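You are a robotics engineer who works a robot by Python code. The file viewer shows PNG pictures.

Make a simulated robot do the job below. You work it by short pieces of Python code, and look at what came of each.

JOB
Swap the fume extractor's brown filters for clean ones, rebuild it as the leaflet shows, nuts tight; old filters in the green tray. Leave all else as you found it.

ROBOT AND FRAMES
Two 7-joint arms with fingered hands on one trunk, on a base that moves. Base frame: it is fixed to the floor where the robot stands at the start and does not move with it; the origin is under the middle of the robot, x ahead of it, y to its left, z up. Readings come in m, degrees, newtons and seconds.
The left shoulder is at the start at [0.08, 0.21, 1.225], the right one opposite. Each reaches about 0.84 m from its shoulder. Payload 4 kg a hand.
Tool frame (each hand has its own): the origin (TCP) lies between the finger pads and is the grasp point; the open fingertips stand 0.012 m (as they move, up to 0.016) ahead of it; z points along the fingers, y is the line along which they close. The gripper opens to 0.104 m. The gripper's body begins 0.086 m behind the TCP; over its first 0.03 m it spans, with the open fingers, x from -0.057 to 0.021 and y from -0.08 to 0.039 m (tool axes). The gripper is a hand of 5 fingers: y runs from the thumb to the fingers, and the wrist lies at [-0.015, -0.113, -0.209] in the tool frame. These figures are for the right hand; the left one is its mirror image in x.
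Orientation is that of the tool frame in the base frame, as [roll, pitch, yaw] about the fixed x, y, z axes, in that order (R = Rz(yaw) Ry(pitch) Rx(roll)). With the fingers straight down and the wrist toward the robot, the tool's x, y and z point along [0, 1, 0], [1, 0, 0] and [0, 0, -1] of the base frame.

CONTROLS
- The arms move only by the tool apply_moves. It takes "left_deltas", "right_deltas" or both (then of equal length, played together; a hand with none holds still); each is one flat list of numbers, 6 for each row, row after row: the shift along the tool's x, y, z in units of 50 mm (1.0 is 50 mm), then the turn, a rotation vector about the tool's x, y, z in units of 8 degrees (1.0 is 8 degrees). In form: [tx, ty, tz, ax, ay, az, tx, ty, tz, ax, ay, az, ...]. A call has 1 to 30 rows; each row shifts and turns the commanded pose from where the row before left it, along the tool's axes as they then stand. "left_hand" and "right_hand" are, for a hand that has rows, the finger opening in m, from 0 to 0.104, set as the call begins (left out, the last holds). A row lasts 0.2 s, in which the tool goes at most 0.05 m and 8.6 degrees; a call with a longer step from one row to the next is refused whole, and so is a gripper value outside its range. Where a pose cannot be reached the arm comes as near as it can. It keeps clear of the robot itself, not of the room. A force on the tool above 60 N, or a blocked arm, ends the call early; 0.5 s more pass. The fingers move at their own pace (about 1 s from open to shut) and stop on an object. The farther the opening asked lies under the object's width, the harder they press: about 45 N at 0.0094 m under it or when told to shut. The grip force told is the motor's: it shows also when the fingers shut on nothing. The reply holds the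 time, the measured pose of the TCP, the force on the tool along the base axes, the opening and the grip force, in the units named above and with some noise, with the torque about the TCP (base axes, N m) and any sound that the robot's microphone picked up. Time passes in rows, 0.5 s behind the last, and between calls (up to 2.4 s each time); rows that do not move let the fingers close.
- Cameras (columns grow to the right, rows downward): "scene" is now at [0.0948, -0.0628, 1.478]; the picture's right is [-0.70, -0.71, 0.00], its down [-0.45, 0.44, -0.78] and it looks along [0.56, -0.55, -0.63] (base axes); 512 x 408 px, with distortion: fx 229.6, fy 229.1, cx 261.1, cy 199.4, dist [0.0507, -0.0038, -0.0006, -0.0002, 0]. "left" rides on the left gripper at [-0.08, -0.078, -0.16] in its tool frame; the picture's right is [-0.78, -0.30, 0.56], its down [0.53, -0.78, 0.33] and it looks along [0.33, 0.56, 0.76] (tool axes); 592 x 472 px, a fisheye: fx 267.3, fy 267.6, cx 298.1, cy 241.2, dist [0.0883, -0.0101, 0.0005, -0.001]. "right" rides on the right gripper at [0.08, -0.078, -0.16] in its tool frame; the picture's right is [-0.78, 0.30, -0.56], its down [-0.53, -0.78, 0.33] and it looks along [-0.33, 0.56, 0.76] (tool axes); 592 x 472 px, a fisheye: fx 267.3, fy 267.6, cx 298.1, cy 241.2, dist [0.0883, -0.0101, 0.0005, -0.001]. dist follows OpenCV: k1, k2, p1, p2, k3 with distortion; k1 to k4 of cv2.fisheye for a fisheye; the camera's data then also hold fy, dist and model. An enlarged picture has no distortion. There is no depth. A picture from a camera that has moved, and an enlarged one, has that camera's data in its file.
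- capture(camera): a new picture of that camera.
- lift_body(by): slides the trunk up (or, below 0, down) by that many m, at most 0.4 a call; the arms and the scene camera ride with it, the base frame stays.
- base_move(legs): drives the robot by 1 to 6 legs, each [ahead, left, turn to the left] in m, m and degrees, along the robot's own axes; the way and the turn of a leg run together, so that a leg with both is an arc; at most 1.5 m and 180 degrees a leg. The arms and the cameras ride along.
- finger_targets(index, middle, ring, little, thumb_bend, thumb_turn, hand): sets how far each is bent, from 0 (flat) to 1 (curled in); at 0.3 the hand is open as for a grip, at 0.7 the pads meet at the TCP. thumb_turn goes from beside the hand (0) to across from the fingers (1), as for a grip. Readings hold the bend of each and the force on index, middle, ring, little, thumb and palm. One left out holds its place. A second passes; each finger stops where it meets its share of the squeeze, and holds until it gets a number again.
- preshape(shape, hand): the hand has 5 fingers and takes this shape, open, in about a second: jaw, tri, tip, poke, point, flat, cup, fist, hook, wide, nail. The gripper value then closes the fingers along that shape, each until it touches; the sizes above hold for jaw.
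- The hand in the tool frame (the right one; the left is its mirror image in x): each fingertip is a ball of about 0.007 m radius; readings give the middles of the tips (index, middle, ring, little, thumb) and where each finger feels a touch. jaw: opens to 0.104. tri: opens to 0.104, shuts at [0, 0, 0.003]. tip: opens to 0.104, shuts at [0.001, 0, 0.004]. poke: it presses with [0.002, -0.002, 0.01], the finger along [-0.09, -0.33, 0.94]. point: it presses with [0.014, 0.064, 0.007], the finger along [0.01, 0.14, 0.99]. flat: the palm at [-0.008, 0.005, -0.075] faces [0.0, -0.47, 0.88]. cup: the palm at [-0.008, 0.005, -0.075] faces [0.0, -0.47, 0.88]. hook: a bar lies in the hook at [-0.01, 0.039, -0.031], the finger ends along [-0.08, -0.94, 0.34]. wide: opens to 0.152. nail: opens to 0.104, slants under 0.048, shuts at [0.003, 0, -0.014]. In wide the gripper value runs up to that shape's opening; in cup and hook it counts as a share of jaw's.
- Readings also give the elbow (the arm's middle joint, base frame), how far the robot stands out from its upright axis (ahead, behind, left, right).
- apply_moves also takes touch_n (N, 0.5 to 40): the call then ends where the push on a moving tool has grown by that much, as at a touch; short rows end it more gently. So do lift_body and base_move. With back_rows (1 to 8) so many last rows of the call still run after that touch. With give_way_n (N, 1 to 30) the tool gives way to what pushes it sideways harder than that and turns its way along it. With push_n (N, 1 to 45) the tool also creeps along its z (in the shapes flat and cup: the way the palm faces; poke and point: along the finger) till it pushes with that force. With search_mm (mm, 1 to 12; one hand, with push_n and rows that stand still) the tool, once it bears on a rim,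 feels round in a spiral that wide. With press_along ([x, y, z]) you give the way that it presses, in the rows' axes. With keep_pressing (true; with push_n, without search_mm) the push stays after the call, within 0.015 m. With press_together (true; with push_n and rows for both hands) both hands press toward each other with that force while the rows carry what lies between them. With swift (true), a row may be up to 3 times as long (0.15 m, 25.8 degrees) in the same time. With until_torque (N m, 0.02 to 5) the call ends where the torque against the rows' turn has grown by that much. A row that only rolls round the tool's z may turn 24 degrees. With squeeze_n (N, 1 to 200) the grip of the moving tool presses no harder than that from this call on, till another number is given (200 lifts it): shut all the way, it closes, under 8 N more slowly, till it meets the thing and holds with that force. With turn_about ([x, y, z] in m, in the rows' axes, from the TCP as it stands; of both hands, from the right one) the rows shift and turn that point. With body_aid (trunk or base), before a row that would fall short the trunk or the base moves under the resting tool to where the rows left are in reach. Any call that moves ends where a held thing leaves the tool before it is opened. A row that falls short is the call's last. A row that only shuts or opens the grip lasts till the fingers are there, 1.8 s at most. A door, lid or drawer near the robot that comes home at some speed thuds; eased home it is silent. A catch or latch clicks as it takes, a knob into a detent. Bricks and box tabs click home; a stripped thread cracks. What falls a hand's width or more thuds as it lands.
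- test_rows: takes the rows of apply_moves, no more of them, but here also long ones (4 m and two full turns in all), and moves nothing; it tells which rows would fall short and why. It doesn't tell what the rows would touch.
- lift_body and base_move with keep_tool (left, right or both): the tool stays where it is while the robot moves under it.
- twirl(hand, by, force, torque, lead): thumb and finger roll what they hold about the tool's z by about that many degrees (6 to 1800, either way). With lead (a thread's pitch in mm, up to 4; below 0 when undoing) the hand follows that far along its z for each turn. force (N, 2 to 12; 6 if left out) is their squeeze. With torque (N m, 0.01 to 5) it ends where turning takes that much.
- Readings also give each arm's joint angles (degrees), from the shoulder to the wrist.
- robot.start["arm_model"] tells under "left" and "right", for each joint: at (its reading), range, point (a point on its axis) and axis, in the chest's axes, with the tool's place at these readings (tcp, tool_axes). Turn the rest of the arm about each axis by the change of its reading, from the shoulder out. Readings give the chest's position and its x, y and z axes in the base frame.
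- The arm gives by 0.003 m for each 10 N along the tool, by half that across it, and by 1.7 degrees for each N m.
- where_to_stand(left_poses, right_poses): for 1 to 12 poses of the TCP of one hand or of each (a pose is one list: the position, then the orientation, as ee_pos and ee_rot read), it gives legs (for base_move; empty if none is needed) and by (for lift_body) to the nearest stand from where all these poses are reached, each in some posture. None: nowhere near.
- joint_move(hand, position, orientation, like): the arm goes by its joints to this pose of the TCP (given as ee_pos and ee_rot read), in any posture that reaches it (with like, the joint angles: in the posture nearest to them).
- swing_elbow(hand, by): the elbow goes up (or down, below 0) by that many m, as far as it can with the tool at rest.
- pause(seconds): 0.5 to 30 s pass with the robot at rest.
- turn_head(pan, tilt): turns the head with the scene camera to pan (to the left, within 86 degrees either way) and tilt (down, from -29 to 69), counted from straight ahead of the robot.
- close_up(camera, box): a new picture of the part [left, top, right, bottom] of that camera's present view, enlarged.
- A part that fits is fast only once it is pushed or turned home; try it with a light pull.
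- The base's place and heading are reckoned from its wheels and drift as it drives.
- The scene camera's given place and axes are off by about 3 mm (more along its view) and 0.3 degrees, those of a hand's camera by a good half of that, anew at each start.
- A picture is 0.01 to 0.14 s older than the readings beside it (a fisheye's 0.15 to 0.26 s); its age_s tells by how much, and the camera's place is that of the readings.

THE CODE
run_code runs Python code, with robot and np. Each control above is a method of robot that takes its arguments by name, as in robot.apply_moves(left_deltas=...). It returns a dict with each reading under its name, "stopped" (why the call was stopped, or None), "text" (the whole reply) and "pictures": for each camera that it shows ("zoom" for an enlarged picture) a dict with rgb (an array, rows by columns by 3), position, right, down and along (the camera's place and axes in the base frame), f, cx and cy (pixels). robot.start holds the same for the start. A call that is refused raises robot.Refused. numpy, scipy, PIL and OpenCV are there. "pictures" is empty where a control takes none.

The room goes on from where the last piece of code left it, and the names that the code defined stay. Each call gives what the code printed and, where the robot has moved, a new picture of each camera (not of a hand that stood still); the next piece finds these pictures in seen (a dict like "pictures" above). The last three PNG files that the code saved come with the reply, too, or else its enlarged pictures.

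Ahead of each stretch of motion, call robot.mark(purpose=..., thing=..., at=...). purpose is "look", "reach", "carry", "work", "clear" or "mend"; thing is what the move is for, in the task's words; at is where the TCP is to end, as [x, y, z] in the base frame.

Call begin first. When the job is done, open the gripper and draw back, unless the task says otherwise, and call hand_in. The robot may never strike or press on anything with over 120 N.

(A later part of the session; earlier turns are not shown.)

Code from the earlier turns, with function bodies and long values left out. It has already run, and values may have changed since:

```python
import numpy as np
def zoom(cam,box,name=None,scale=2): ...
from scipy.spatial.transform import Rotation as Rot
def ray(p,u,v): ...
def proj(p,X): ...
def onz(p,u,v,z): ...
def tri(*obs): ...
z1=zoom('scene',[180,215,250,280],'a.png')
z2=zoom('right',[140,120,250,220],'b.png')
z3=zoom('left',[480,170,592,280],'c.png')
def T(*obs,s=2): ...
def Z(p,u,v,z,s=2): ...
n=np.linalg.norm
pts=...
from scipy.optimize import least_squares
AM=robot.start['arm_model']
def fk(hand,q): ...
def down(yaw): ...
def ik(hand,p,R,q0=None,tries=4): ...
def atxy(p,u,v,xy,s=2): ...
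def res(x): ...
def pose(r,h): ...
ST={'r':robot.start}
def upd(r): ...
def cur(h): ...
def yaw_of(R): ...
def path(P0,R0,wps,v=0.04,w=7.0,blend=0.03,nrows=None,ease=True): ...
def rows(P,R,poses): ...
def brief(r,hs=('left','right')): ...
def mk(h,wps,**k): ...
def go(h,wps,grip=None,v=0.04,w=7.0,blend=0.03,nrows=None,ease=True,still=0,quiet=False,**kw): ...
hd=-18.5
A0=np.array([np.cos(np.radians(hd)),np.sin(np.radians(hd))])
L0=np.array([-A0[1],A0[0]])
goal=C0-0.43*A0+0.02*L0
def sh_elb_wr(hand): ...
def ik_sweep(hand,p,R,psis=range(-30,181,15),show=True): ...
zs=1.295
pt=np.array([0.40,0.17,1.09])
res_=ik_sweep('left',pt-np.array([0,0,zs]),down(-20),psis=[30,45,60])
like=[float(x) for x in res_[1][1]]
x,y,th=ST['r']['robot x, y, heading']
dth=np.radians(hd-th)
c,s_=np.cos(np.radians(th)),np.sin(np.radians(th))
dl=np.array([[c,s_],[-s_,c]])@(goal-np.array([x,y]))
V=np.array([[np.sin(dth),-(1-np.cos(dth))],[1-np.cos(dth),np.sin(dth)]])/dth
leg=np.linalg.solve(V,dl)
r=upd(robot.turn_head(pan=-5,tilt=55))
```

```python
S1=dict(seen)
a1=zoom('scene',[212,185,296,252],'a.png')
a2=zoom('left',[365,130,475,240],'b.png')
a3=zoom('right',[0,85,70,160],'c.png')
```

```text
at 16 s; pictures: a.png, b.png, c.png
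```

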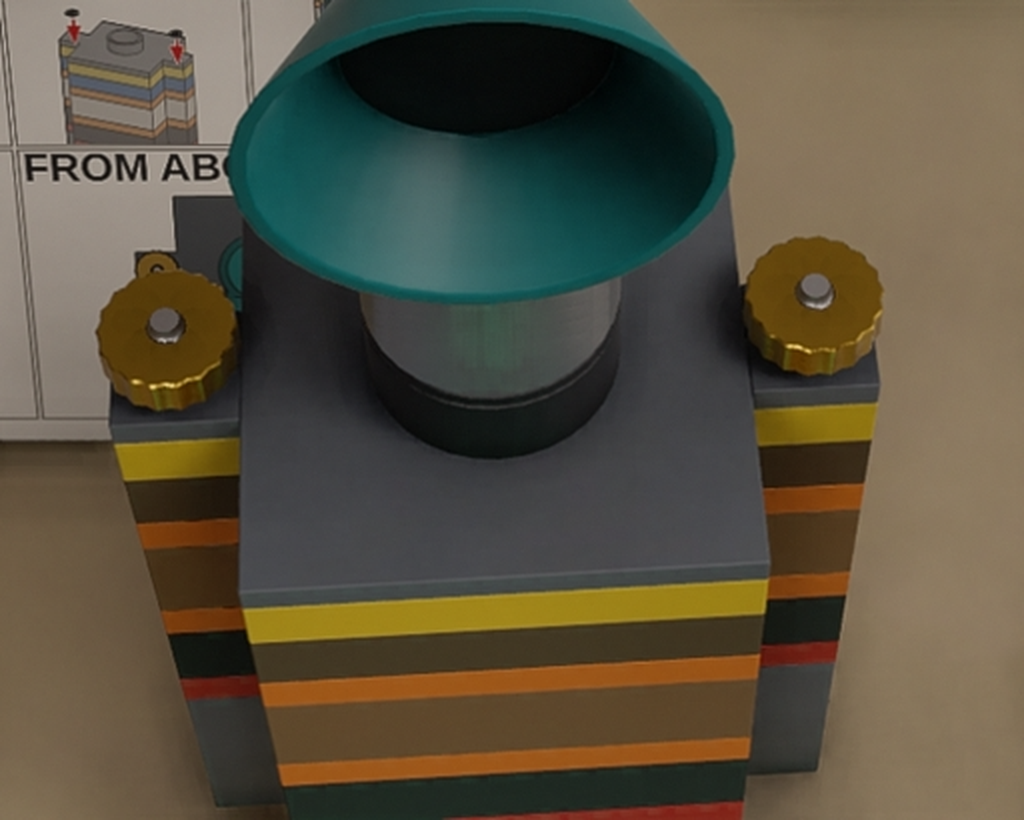

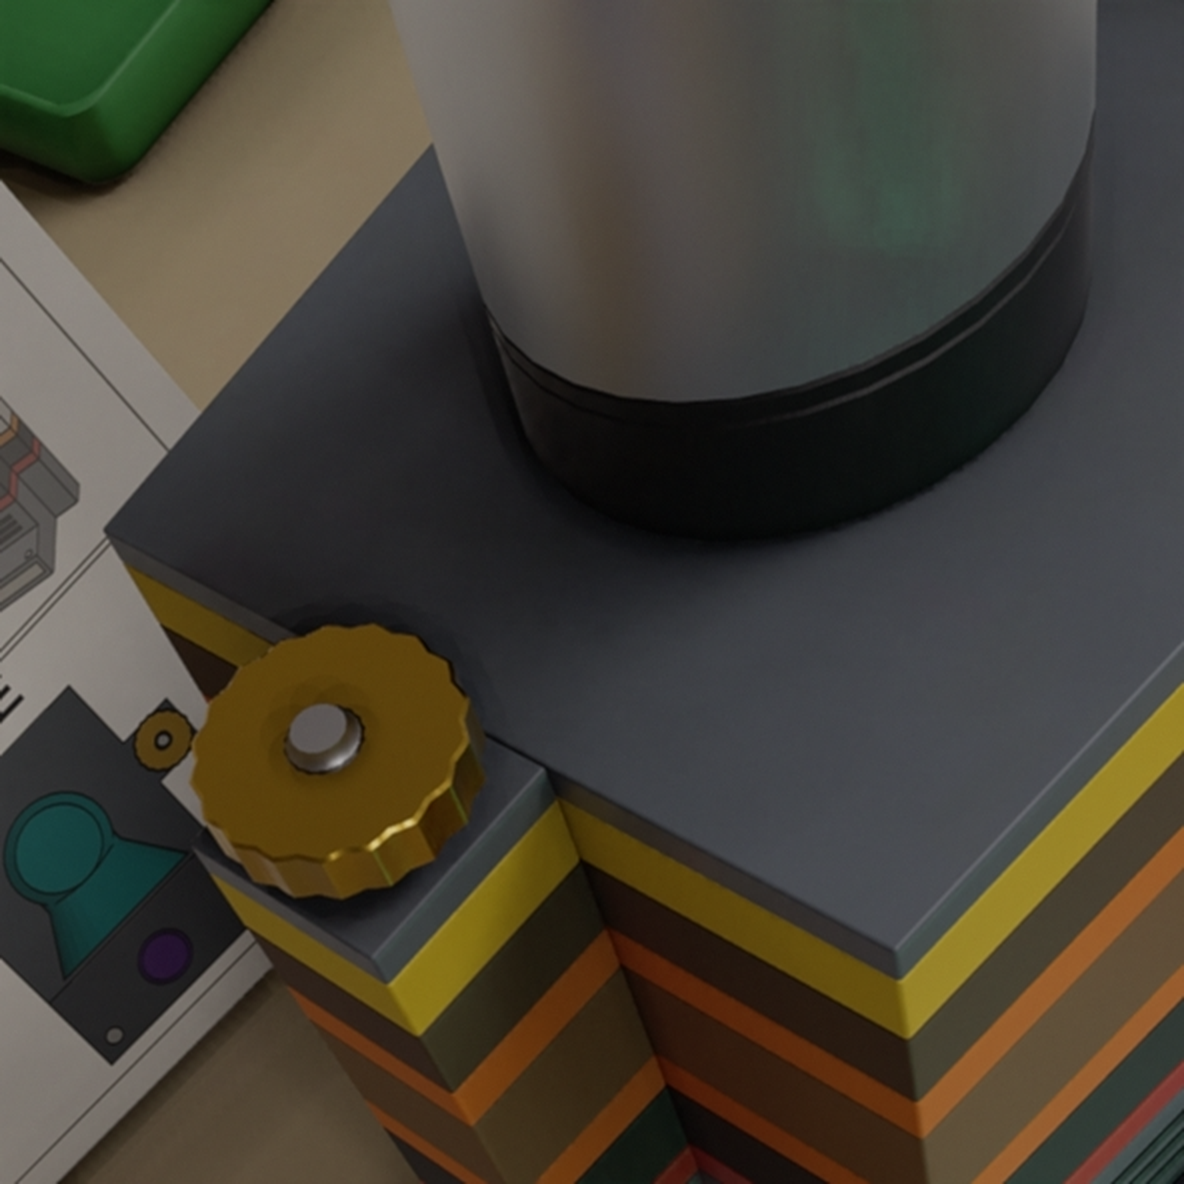

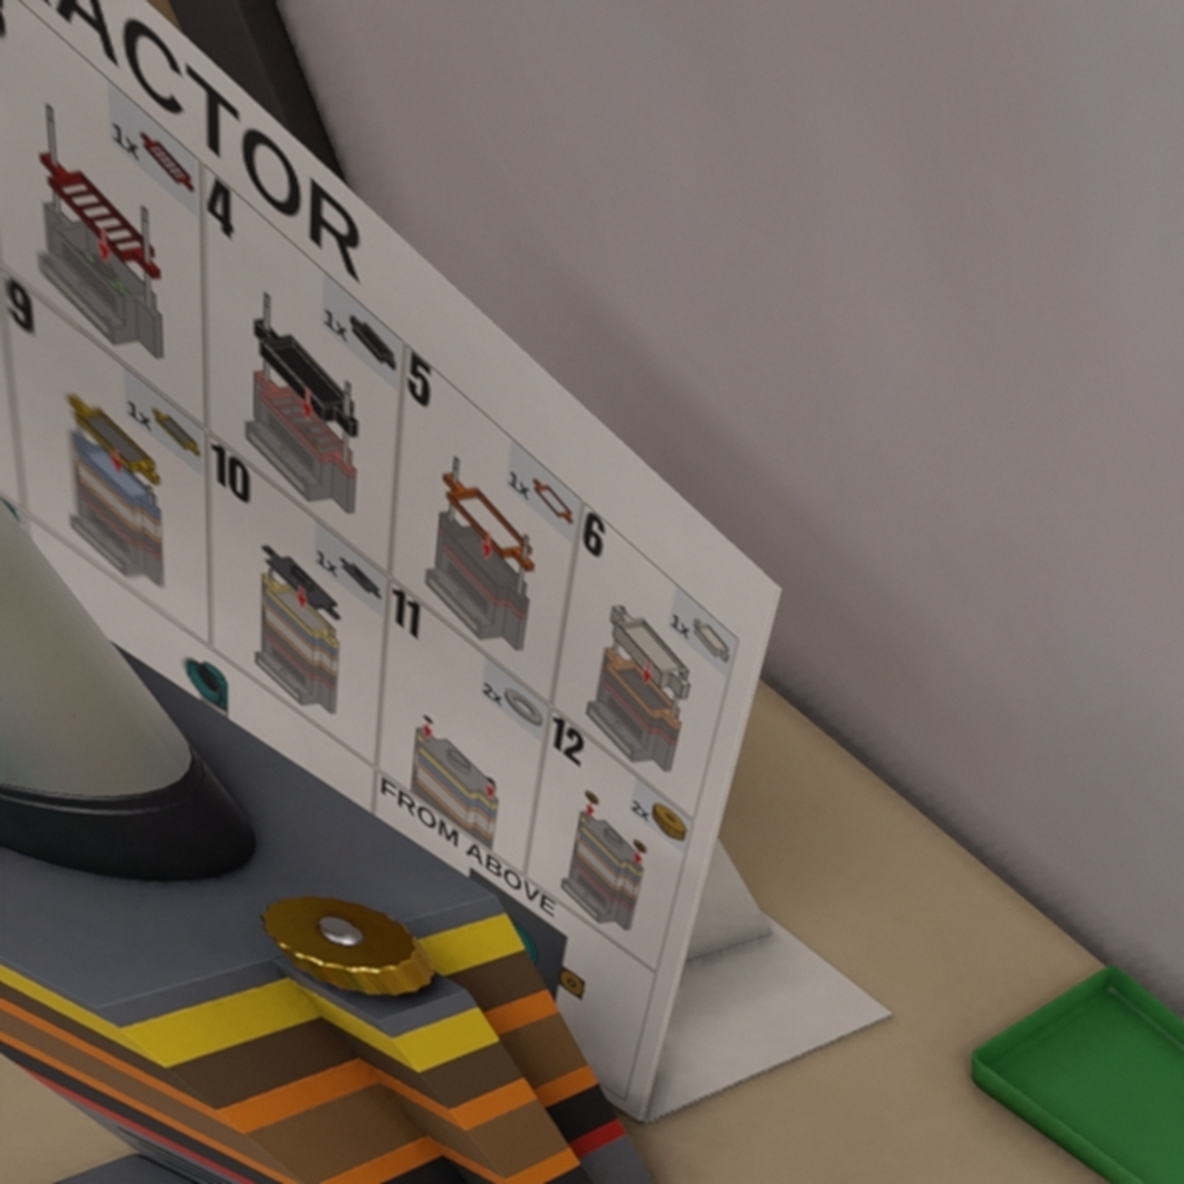

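```python
b1=zoom('scene',[285,200,375,282],'a.png')
b2=zoom('right',[40,170,175,300],'b.png')
b3=zoom('left',[470,85,592,180],'c.png')
```

```text
at 16 s; pictures: a.png, b.png, c.png
```

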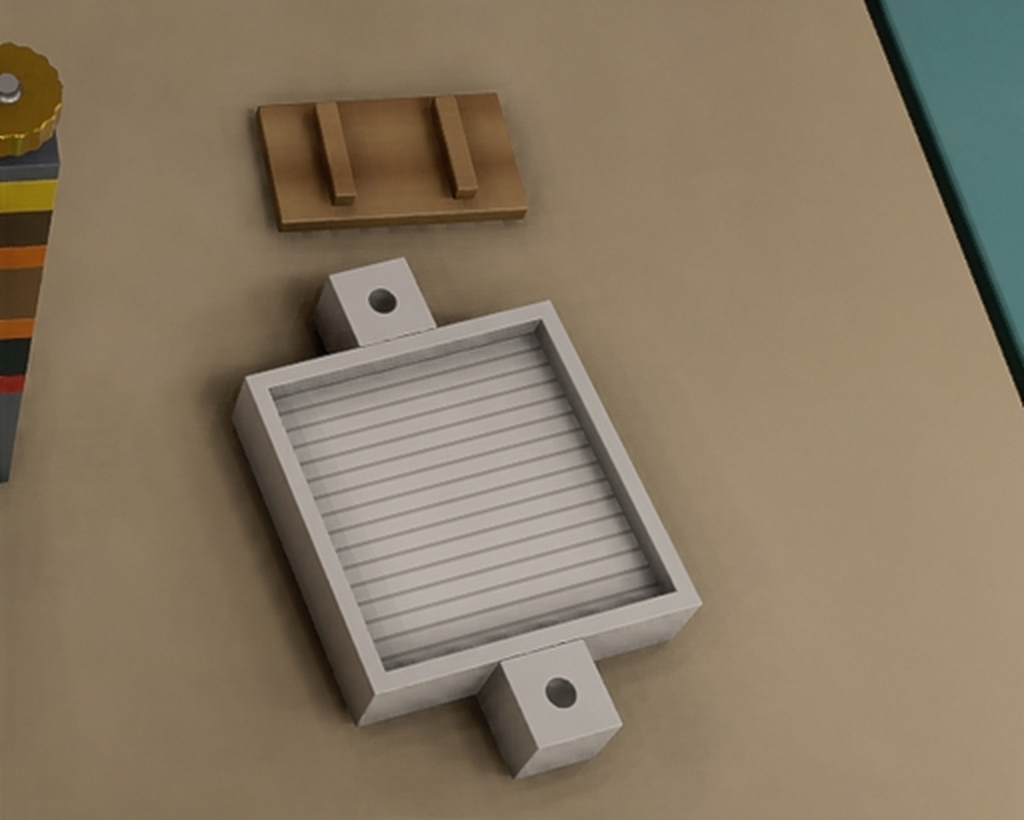

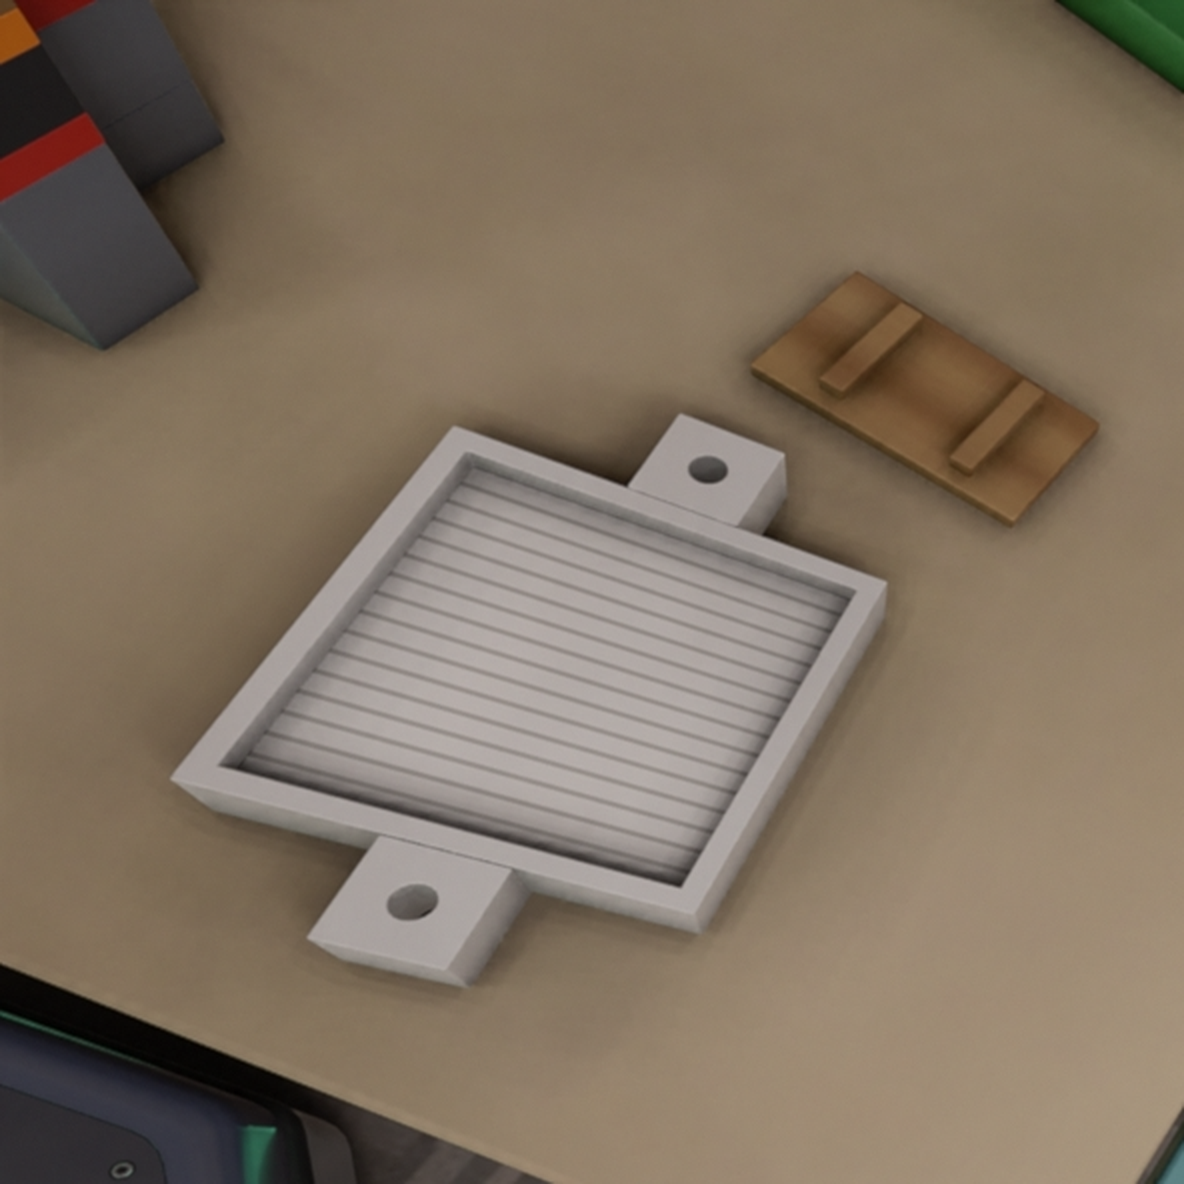

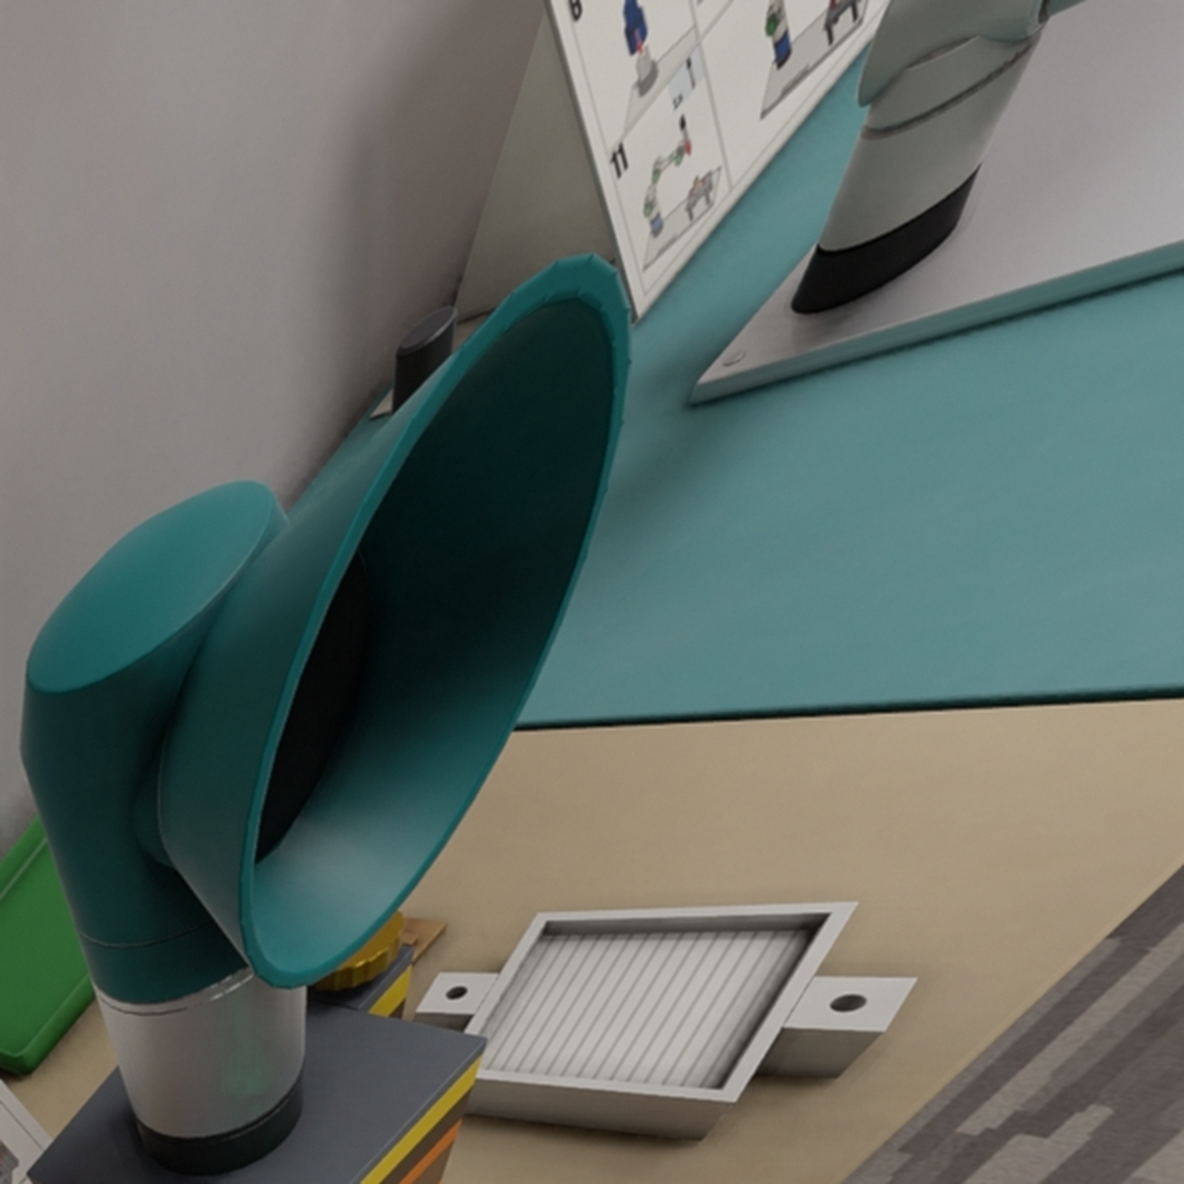

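```python
c1=zoom('scene',[255,125,365,200],'a.png')
c2=zoom('right',[130,65,290,200],'b.png')
c3=zoom('left',[240,70,420,250],'c.png')
```

```text
at 16 s; pictures: a.png, b.png, c.png
```

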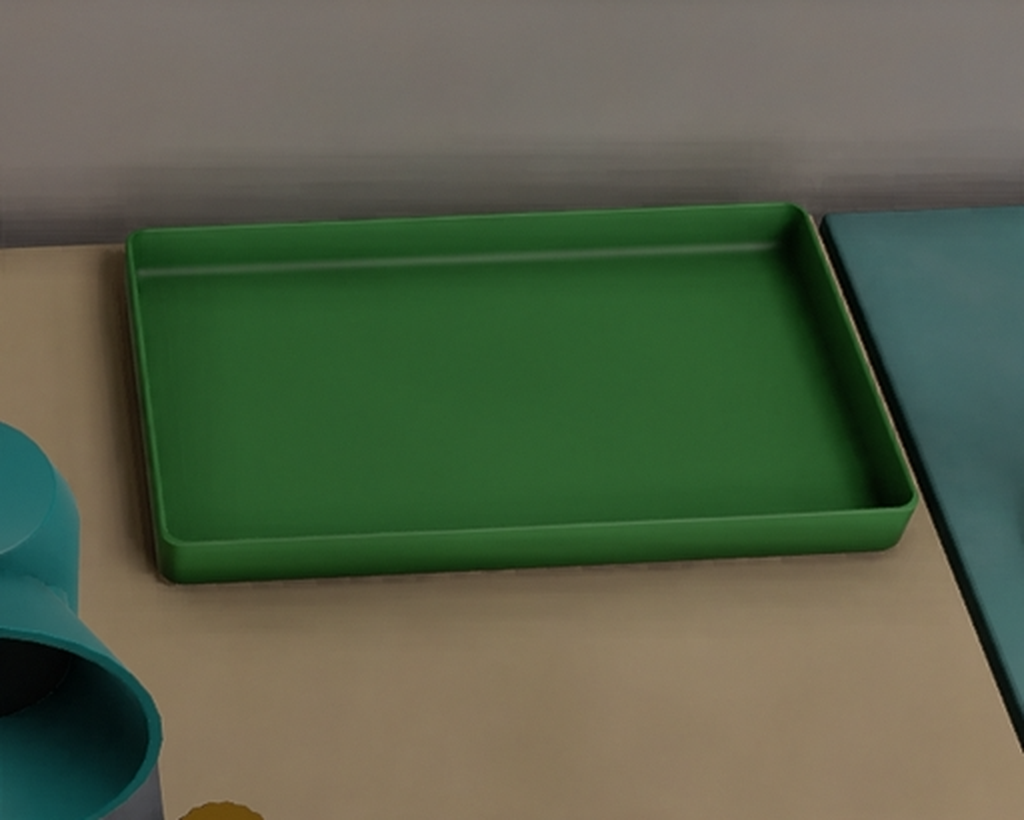

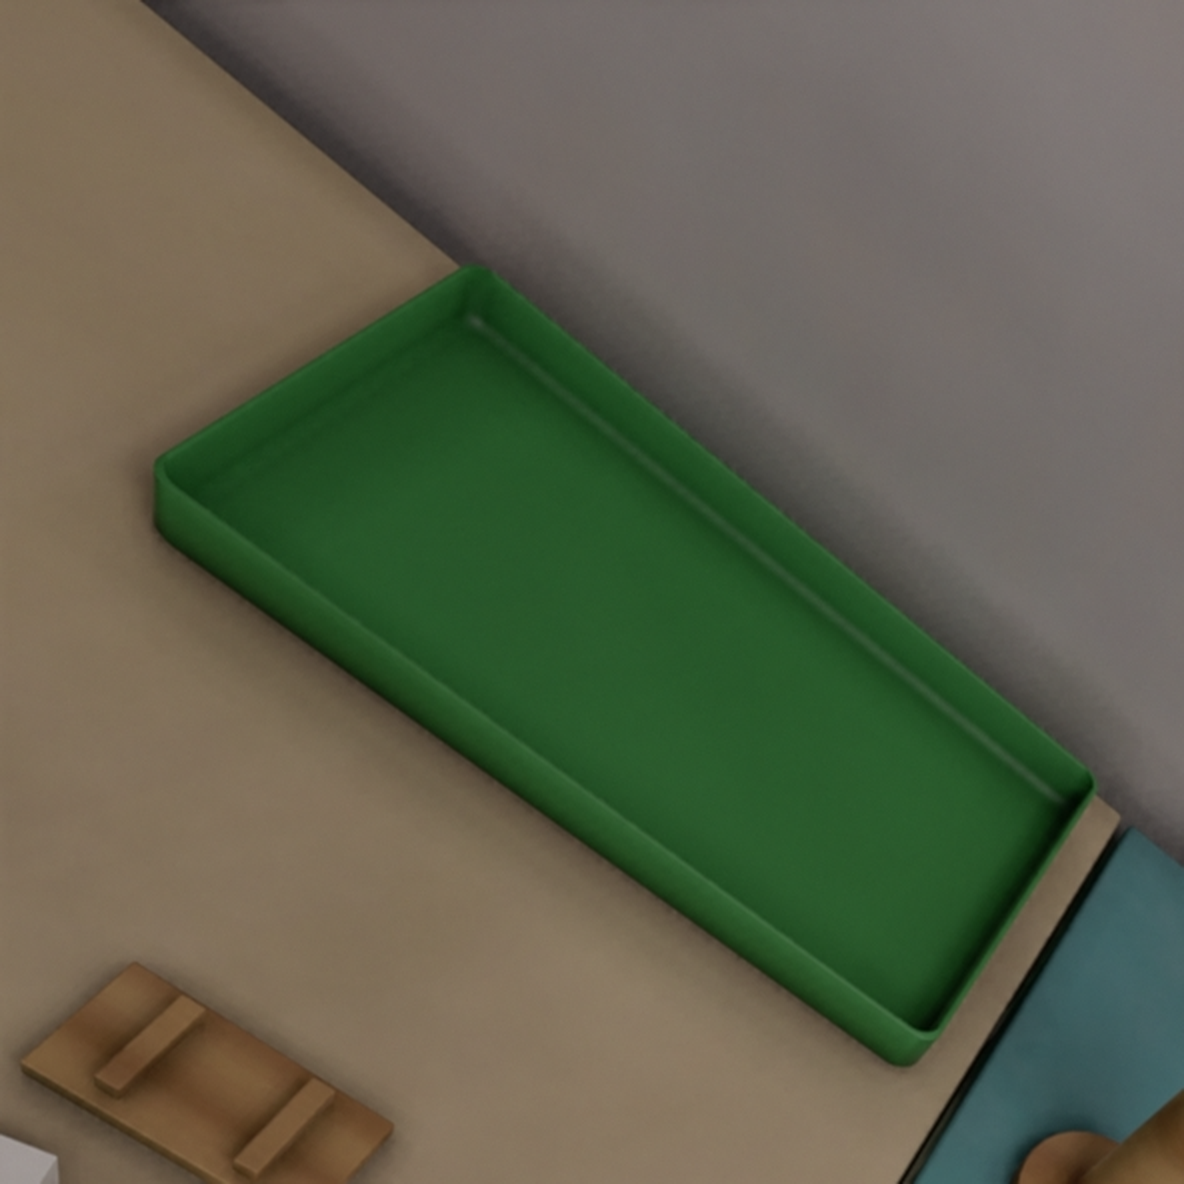

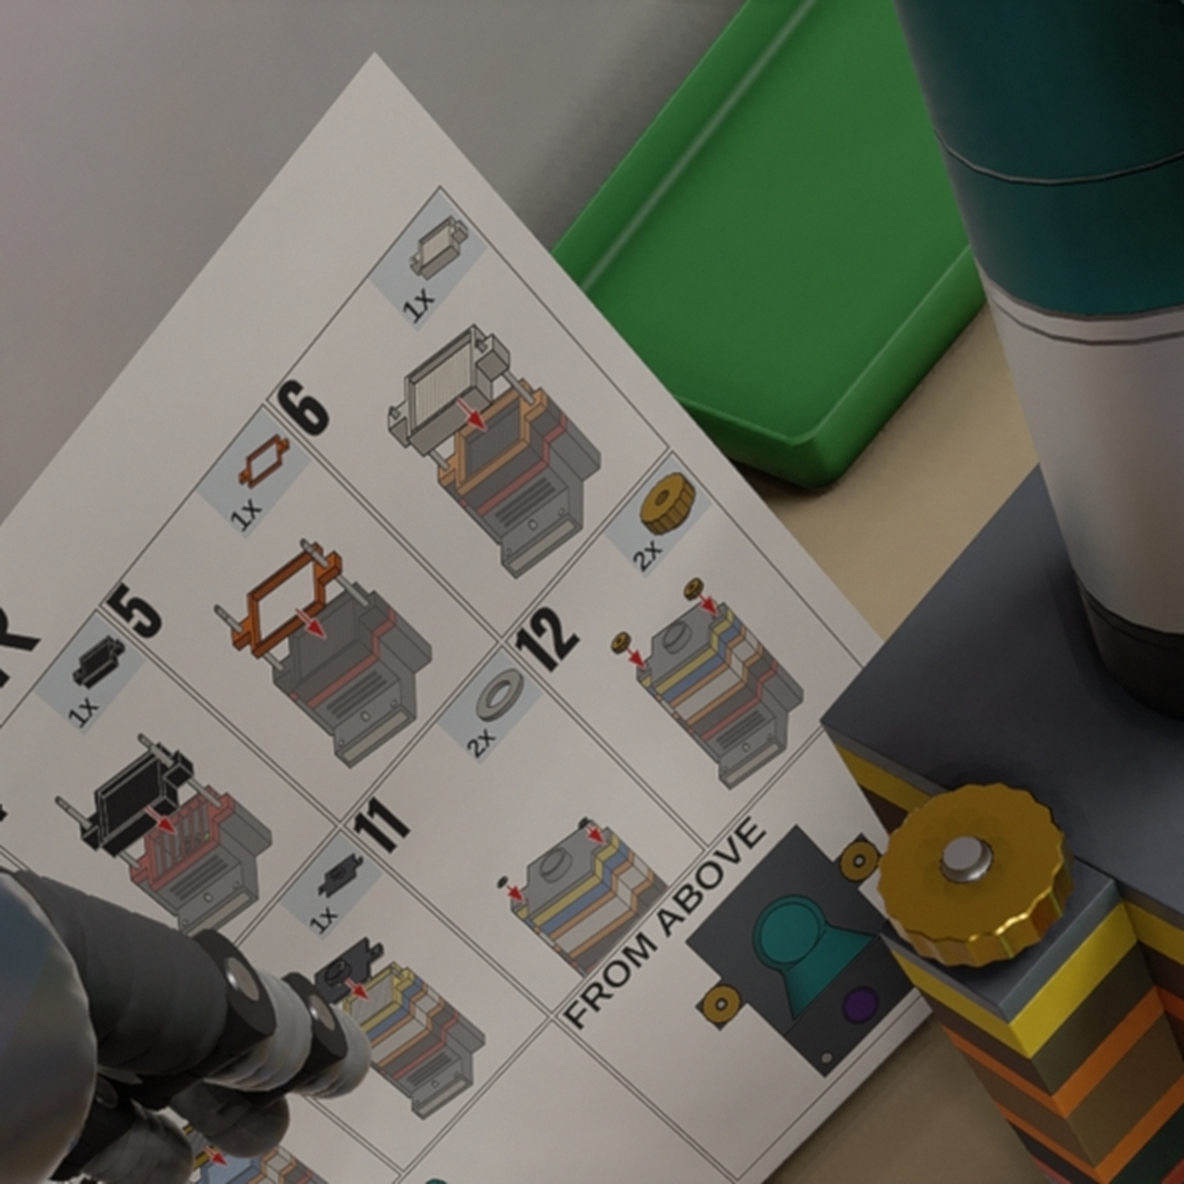

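```python
OBS=[]  # (cam, pic, name, u, v) in picture px
def add(cam,p,d,s=2):
    for k,(u,v) in d.items(): OBS.append((cam,p,k,(u+.5)/s-.5,(v+.5)/s-.5))
CAL={c:np.zeros(6) for c in ('scene','left','right')}
def corr(cam,p,x=None):
    x=CAL[cam] if x is None else x
    M=np.array([p['right'],p['down'],p['along']]).T
    u,_,vt=np.linalg.svd(M); M=u@vt
    M2=M@Rot.from_rotvec(x[3:]).as_matrix()
    q=dict(p); q['position']=np.array(p['position'])+M@x[:3]; q['right'],q['down'],q['along']=M2.T
    return q
PT={}
def BA(extra=None,verbose=True):
    names=sorted({o[2] for o in OBS if sum(1 for b in OBS if b[2]==o[2])>1})
    ob=[o for o in OBS if o[2] in names]; pics=[]
    for o in ob:
        if not any(o[1] is q for _,q in pics): pics.append((o[0],o[1]))
    pi=[[i for i,(_,q) in enumerate(pics) if q is o[1]][0] for o in ob]
    X0=np.array([tri(*[(o[1],o[3],o[4]) for o in ob if o[2]==k])[0] for k in names])
    cams=['scene','left','right']; ni=[names.index(o[2]) for o in ob]
    # camera-frame unit rays
    dc=[]
    for o in ob:
        _,d=ray(o[1],o[3],o[4]); M=np.array([o[1]['right'],o[1]['down'],o[1]['along']]).T; dc.append(np.linalg.solve(M,d))
    dc=np.array(dc); dc/=n(dc,axis=1)[:,None]
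    sg={'scene':np.array([.003,.003,.005,.005,.005,.005])*.8,'left':np.array([.0015,.0015,.0025,.003,.003,.003])*.8}; sg['right']=sg['left']
    def f(x,full=False):
        X=x[18:].reshape(-1,3); cp=[corr(c,q,x[6*cams.index(c):6*cams.index(c)+6]) for c,q in pics]
        O=np.array([cp[i]['position'] for i in pi]); M=np.array([[cp[i]['right'],cp[i]['down'],cp[i]['along']] for i in pi])
        v=np.einsum('nij,nj->ni',M,X[ni]-O); dist=n(v,axis=1)[:,None]; e=np.cross(v/dist,dc)
        if full: return n(e,axis=1)*dist[:,0]
        r=[(e*dist/(0.0002+0.0005*dist)).ravel()]+[x[6*i:6*i+6]/sg[c] for i,c in enumerate(cams)]
        if extra: r.append(extra(dict(zip(names,X))))
        return np.concatenate(r)
    s=least_squares(f,np.r_[np.concatenate([CAL[c] for c in cams]),X0.ravel()],loss='soft_l1',x_scale=1e-3)
    for i,c in enumerate(cams): CAL[c]=s.x[6*i:6*i+6]
    PT.update(dict(zip(names,s.x[18:].reshape(-1,3)))); e=f(s.x,True)
    if verbose:
        for c in cams: print(c,CAL[c][:3]*1000,np.degrees(CAL[c][3:]))
        print('rms mm',np.sqrt((e**2).mean())*1000,'worst',[(ob[i][0],ob[i][2],round(e[i]*1000,1)) for i in np.argsort(-e)[:4]])
add('scene',a1,dict(rodL=(165,321),rodR=(816,288),lidFL=(239,593),lidFR=(769,560),earLF=(110,424),earRF=(878,383),yFLb=(251,644),yFRb=(764,615),yFLt=(242,609),yFRt=(768,579),o2FLt=(259,684),o2FRt=(759,655),o2FLb=(264,709),o2FRb=(757,680),o1FRt=(750,736),earRb=(817,771)))
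add('left',a2,dict(rodL=(319,729),lidFL=(896,950),earLF=(377,956),lidBL=(105,529),yFLt=(902,982),yFLb=(909,1040),o2FLt=(917,1103),o2FLb=(921,1136)))
add('right',a3,dict(rodR=(337,929),lidFR=(99,1007),yFRt=(121,1026),yFRb=(168,1067),o2FRt=(219,1110),o2FRb=(245,1134),earRF=(371,1020)))
add('scene',b1,dict(whB=(382,301),whF=(561,692),wBL=(246,377),wBR=(550,301),wFR=(701,603),wFL=(376,695),wFLb=(359,726),wdBL=(257,106),wdBR=(497,93),wdFR=(526,209),wdFL=(281,222),r1B=(326,103),r1F=(345,196),r2B=(445,97),r2F=(466,189)))
add('right',b2,dict(whB=(708,469),whF=(412,901),wBL=(455,426),wBR=(887,581),wFR=(697,913),wFL=(170,778),wFLb=(215,812),wdBL=(857,270),wdBR=(1099,425),wdFR=(1013,519),wdFL=(750,367),r1B=(912,309),r1F=(830,384),r2B=(1034,387),r2F=(960,463),earRb=(104,349)))
add('left',b3,dict(whB=(457,992),whF=(848,1002),wBR=(539,913),wFR=(857,901),wFL=(736,1101),wFLb=(703,1137),lidFR=(486,1038),wdFR=(446,923)))
add('scene',c1,dict(trBL=(130,234),trBR=(803,206),trFR=(914,503),trFL=(166,541)))
add('right',c2,dict(trBL=(473,265),trBR=(1094,785),trFR=(931,1034),trFL=(157,466)))
# start pictures: own points (the base has moved since)
for k,o in {'holeL':[(z1,207,497),(z2,439,357),(z3,184,667)],'holeR':[(z1,675,338),(z2,875,860),(z3,912,518)],'BL':[(z1,217,347),(z2,685,337),(z3,172,497)],'BR':[(z1,574,231),(z2,1002,712),(z3,698,362)],'FR':[(z1,690,487),(z2,637,921),(z3,962,738)],'FL':[(z1,305,627),(z2,260,497),(z3,330,835)],'FLb':[(z1,315,670),(z2,248,551),(z3,316,851)],'FRb':[(z1,695,531),(z2,615,963),(z3,915,763)]}.items():
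    for c,(p,u,v) in zip(('scene','right','left'),o): add(c,p,{'s0'+k:(u,v)})
for k,o in pts.items():
    for c,(p,u,v) in zip(('scene','right'),o): add(c,p,{'s0'+k:(u,v)})
def lev(X):
    r=[]
    for a,b in [('rodL','rodR'),('lidFL','lidFR'),('yFLt','yFRt'),('whB','whF'),('wBL','wFR'),('wBR','wFL'),('wFLb','earRb'),('s0FLb','wFLb'),('s0baseFLb','wFLb'),('s0baseFRb','wFLb'),('s0earLb','wFLb'),('s0rodL','rodL')]:
        r.append((X[a][2]-X[b][2])/0.0005)
    return np.array(r)
BA(lev)
def setW():
    global C,A,L,HD
    C=(PT['rodL']+PT['rodR'])[:2]/2; L=(PT['rodL']-PT['rodR'])[:2]; L=L/n(L); A=np.array([L[1],-L[0]]); HD=np.degrees(np.arctan2(A[1],A[0]))
def toW(P): return np.array([(P[:2]-C)@A,(P[:2]-C)@L,P[2]])
def W(a,l,z): return np.r_[C+a*A+l*L,z]
setW(); print(C,HD)
for k in PT:
    if not k.startswith('s0'): print(k,toW(PT[k]))
print('robot',toW(np.r_[ST['r']['robot x, y, heading'][:2],0]))
```

```text
scene [1.1166 0.1854 0.6776] [ 0.2139  0.0296 -0.3101]
left [ 1.0823  0.4055 -2.2017] [-0.1663  0.0443 -0.1206]
right [ 0.1069 -0.7178 -0.7363] [ 0.0068  0.0833 -0.0049]
rms mm 0.31567719863085186 worst [('scene', 'trFL', np.float64(1.4)), ('scene', 'trFR', np.float64(1.0)), ('scene', 'earRF', np.float64(1.0)), ('scene', 's0baseFRb', np.float64(0.9))]
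[ 0.5482 -0.5834] -18.611240587716566
earLF [-0.0145  0.0822  1.0067]
earRF [-0.0142 -0.0819  1.0069]
earRb [-0.0128 -0.0826  0.7998]
lidFL [-0.0549  0.0542  1.006 ]
lidFR [-0.0537 -0.0548  1.006 ]
o2FLb [-0.0548  0.0542  0.9498]
o2FLt [-0.0549  0.0543  0.9621]
o2FRb [-0.0544 -0.055   0.9504]
o2FRt [-0.054  -0.0549  0.9623]
r1B [ 0.1206 -0.2117  0.8149]
r1F [ 0.0818 -0.2116  0.8143]
r2B [ 0.1208 -0.2558  0.8146]
r2F [ 0.0824 -0.2555  0.8134]
rodL [-0.      0.0687  1.0244]
rodR [ 0.     -0.0687  1.0245]
trBL [ 0.4679 -0.0839  0.8295]
trBR [ 0.4699 -0.408   0.8296]
trFL [ 0.2803 -0.0851  0.8274]
trFR [ 0.2831 -0.4086  0.8285]
wBL [ 0.0062 -0.1614  0.8305]
wBR [ 0.0283 -0.2681  0.831 ]
wFL [-0.101  -0.1839  0.8311]
wFLb [-0.1007 -0.1849  0.7998]
wFR [-0.0779 -0.2909  0.8305]
wdBL [ 0.1262 -0.1887  0.8061]
wdBR [ 0.1259 -0.2781  0.8069]
wdFL [ 0.0765 -0.1894  0.8056]
wdFR [ 0.0779 -0.278   0.8055]
whB [ 0.0311 -0.2117  0.8314]
whF [-0.1034 -0.24    0.8314]
yFLb [-0.0549  0.0542  0.9816]
yFLt [-0.0552  0.0544  0.9988]
yFRb [-0.0541 -0.0549  0.9823]
yFRt [-0.054  -0.0549  0.9988]
robot [-0.423  0.007  0.   ]
at 16 s; pictures: none, as the robot has not moved
```

```python
def fitcirc(cam,p,uv,xy=None,z=None,r=None,s=2):
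    q=corr(cam,p); rs=[ray(q,(u+.5)/s-.5,(v+.5)/s-.5) for u,v in uv]
    def f(x):
        c=np.array(x[:2]); out=[]
        for o,d in rs:
            X=o+d*(x[2]-o[2])/d[2]; out.append(n(X[:2]-c)-x[3])
        if xy is not None: out+=list((c-xy)*10)
        if z is not None: out.append((x[2]-z)*10)
        if r is not None: out.append((x[3]-r)*10)
        return out
    z0=z or 1.02; X0=np.mean([o+d*(z0-o[2])/d[2] for o,d in rs],0)
    s_=least_squares(f,np.r_[X0,r or 0.01],x_scale=1e-3); return s_.x,np.abs(s_.fun).max()
print(fitcirc('left',a2,[(192,778),(195,737),(211,698),(242,666),(281,640),(328,624),(376,624),(416,638),(449,664),(470,700),(469,742),(447,783),(417,822),(375,848),(331,858),(281,859),(238,844),(206,818)],xy=PT['rodL'][:2]))
print('bottom',fitcirc('left',a2,[(266,885),(301,897),(344,898),(391,886),(433,859),(465,824),(484,783)],xy=PT['rodL'][:2],r=0.015))
print('hole',fitcirc('left',a2,[(285,748),(298,768),(325,773),(350,761),(363,735),(355,712)],xy=PT['rodL'][:2]))
print('tip',fitcirc('left',a2,[(290,733),(302,751),(322,755),(341,744),(347,724),(335,705),(315,703),(297,713)],xy=PT['rodL'][:2]))
print('filter hole',fitcirc('right',b2,[(387,905),(412,884),(438,899),(412,920)],z=0.8314))
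robot.mark(purpose='reach',thing='left nut',at=list(W(0,0.0687,1.018)))
r=upd(robot.preshape(shape='tip',hand='left')); print(r['left_fingertips'],r['left_bend'],r['left_gripper_width'])
```

```text
(array([ 0.5701, -0.5182,  1.0217,  0.0147]), np.float64(0.0003126085981315554))
bottom (array([ 0.5701, -0.5182,  1.0127,  0.015 ]), np.float64(0.00017629145800623566))
hole (array([ 0.5701, -0.5182,  1.0221,  0.0042]), np.float64(0.00012837796962468853))
tip (array([ 0.5701, -0.5182,  1.0246,  0.0032]), np.float64(0.0002317380396681971))
filter hole (array([ 0.3733, -0.7779,  0.8314,  0.0046]), np.float64(3.160761914969539e-05))
[[-0.0002, 0.0587, 0.0023], [0.0086, -0.0039, -0.0419], [0.0252, -0.0078, -0.05], [0.0369, -0.0087, -0.0554], [0.0005, -0.0588, 0.0017]] [0.31, 0.9, 0.92, 0.92, 0.33, 0.97] 0.0977
at 17 s; pictures: scene, left
```

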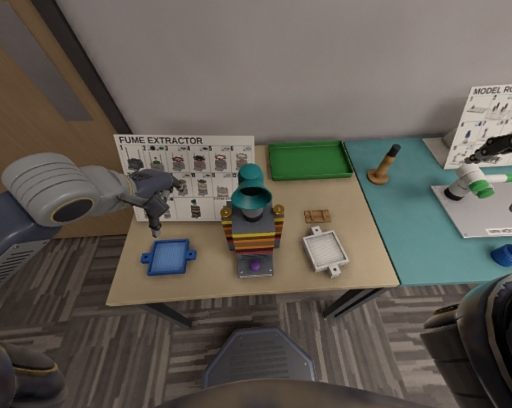

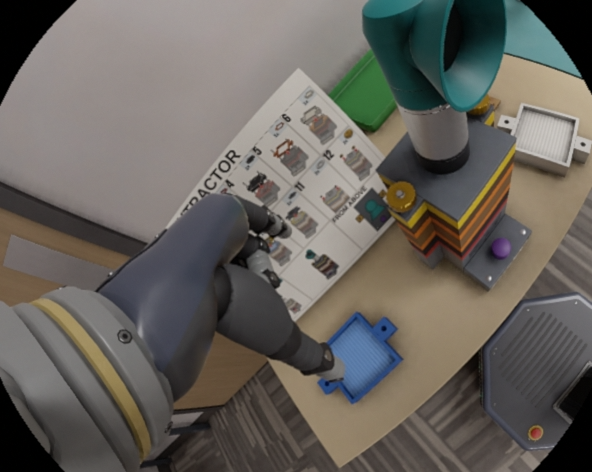

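```python
def D(yaw): return down(HD+yaw)
RL=0.0687
wp=[(W(0,RL+0.01,1.06),D(-26)),(W(0,RL,1.040),D(-26))]
print(robot.test_rows(left_deltas=mk('left',wp))['text'])
r=go('left',wp,grip=0.046,v=0.025,touch_n=6,still=1); print(r['left_fingertips'])
def zat(cam,X,half,name=None,scale=2):
    p=robot.capture(camera=cam)['pictures'][cam]
    u,v=proj(corr(cam,p),X)[0]; H,Wd=p['rgb'].shape[:2]
    hy=half*(0.8 if cam=='scene' else 1)
    box=[max(0,u-half),max(0,v-hy),min(Wd,u+half),min(H,v+hy)]
    return zoom(cam,[int(round(b)) for b in box],name,scale)
d1=zat('left',W(0,RL,1.02),60,'a.png')
d2=zat('scene',W(0,0.04,1.06),50,'b.png')
```

```text
every row is in reach
left fingertips at the last pose, as now bent (base frame): [[0.612, -0.56, 1.037], [0.574, -0.51, 1.086], [0.583, -0.497, 1.094], [0.59, -0.488, 1.101], [0.528, -0.477, 1.037]]
t 25.5 stopped: None
  left pos [ 0.5698 -0.5194  1.0394] ('W', array([0.0001, 0.0675, 1.0394])) rot [180.0, -0.2, 45.5] F [-0.3, -0.8, -1.1] T [0.0, -0.02, -0.01] w 0.0446 g 0.0 ff [0.0, 0.0, 0.0, 0.0, 0.0, 0.1] q [40.9, 61.3, -84.8, 119.5, 40.1, -81.2, 44.0]
  note: left joints allow a turn about the tool's z of: [210.0, -120.0]
[[-0.0005, 0.0293, 0.0042], [0.0086, -0.0038, -0.0473], [0.0254, -0.007, -0.0539], [0.0372, -0.0075, -0.0613], [0.0002, -0.0308, 0.0027]]
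at 25 s; pictures: scene, left, a.png, b.png
```

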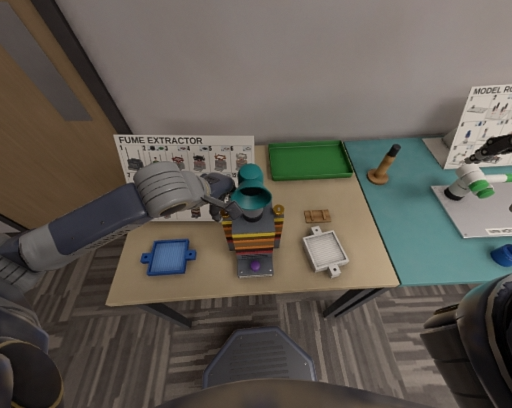

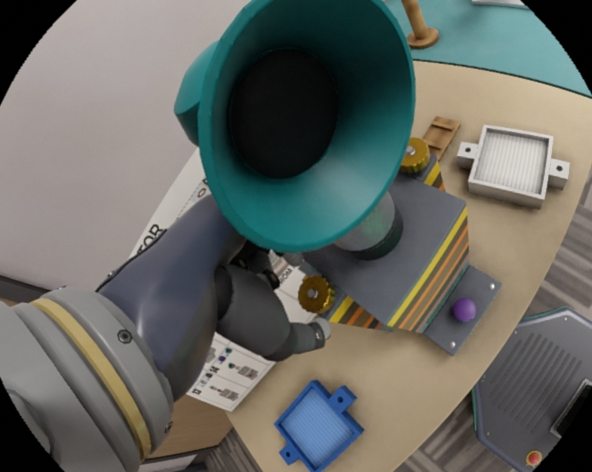

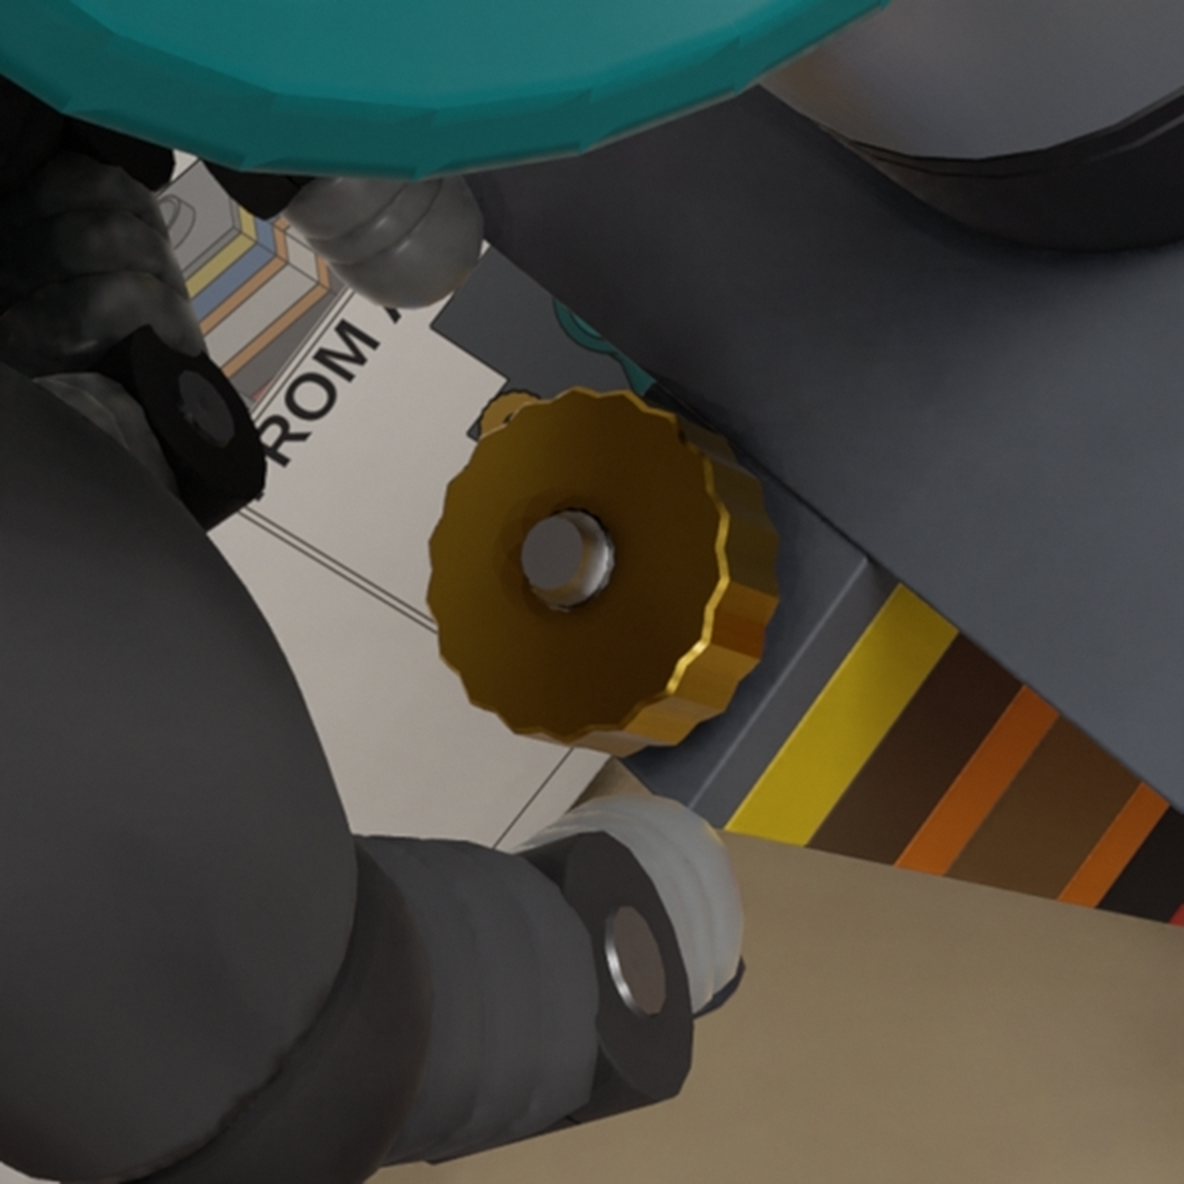

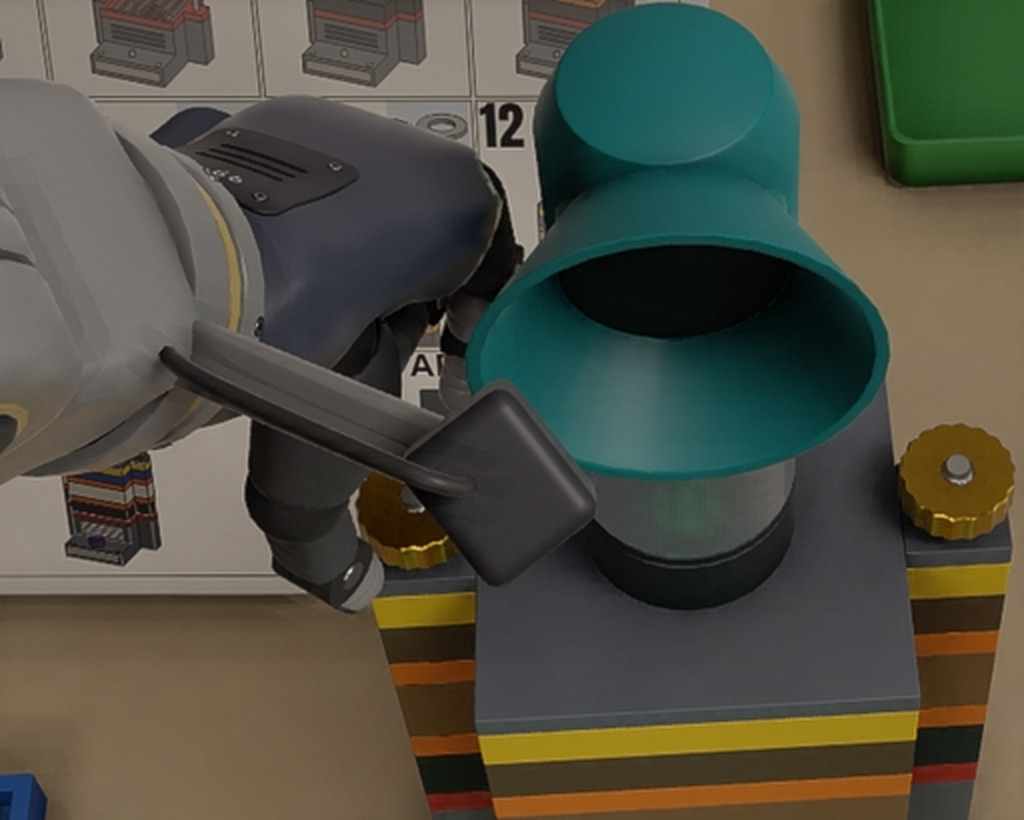

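```python
d3=zoom('left',[380,100,580,230],'a.png')
d4=zoom('left',[370,190,510,360],'b.png')
d5=zoom('left',[265,370,375,472],'c.png')
```

```text
at 25 s; pictures: a.png, b.png, c.png
```

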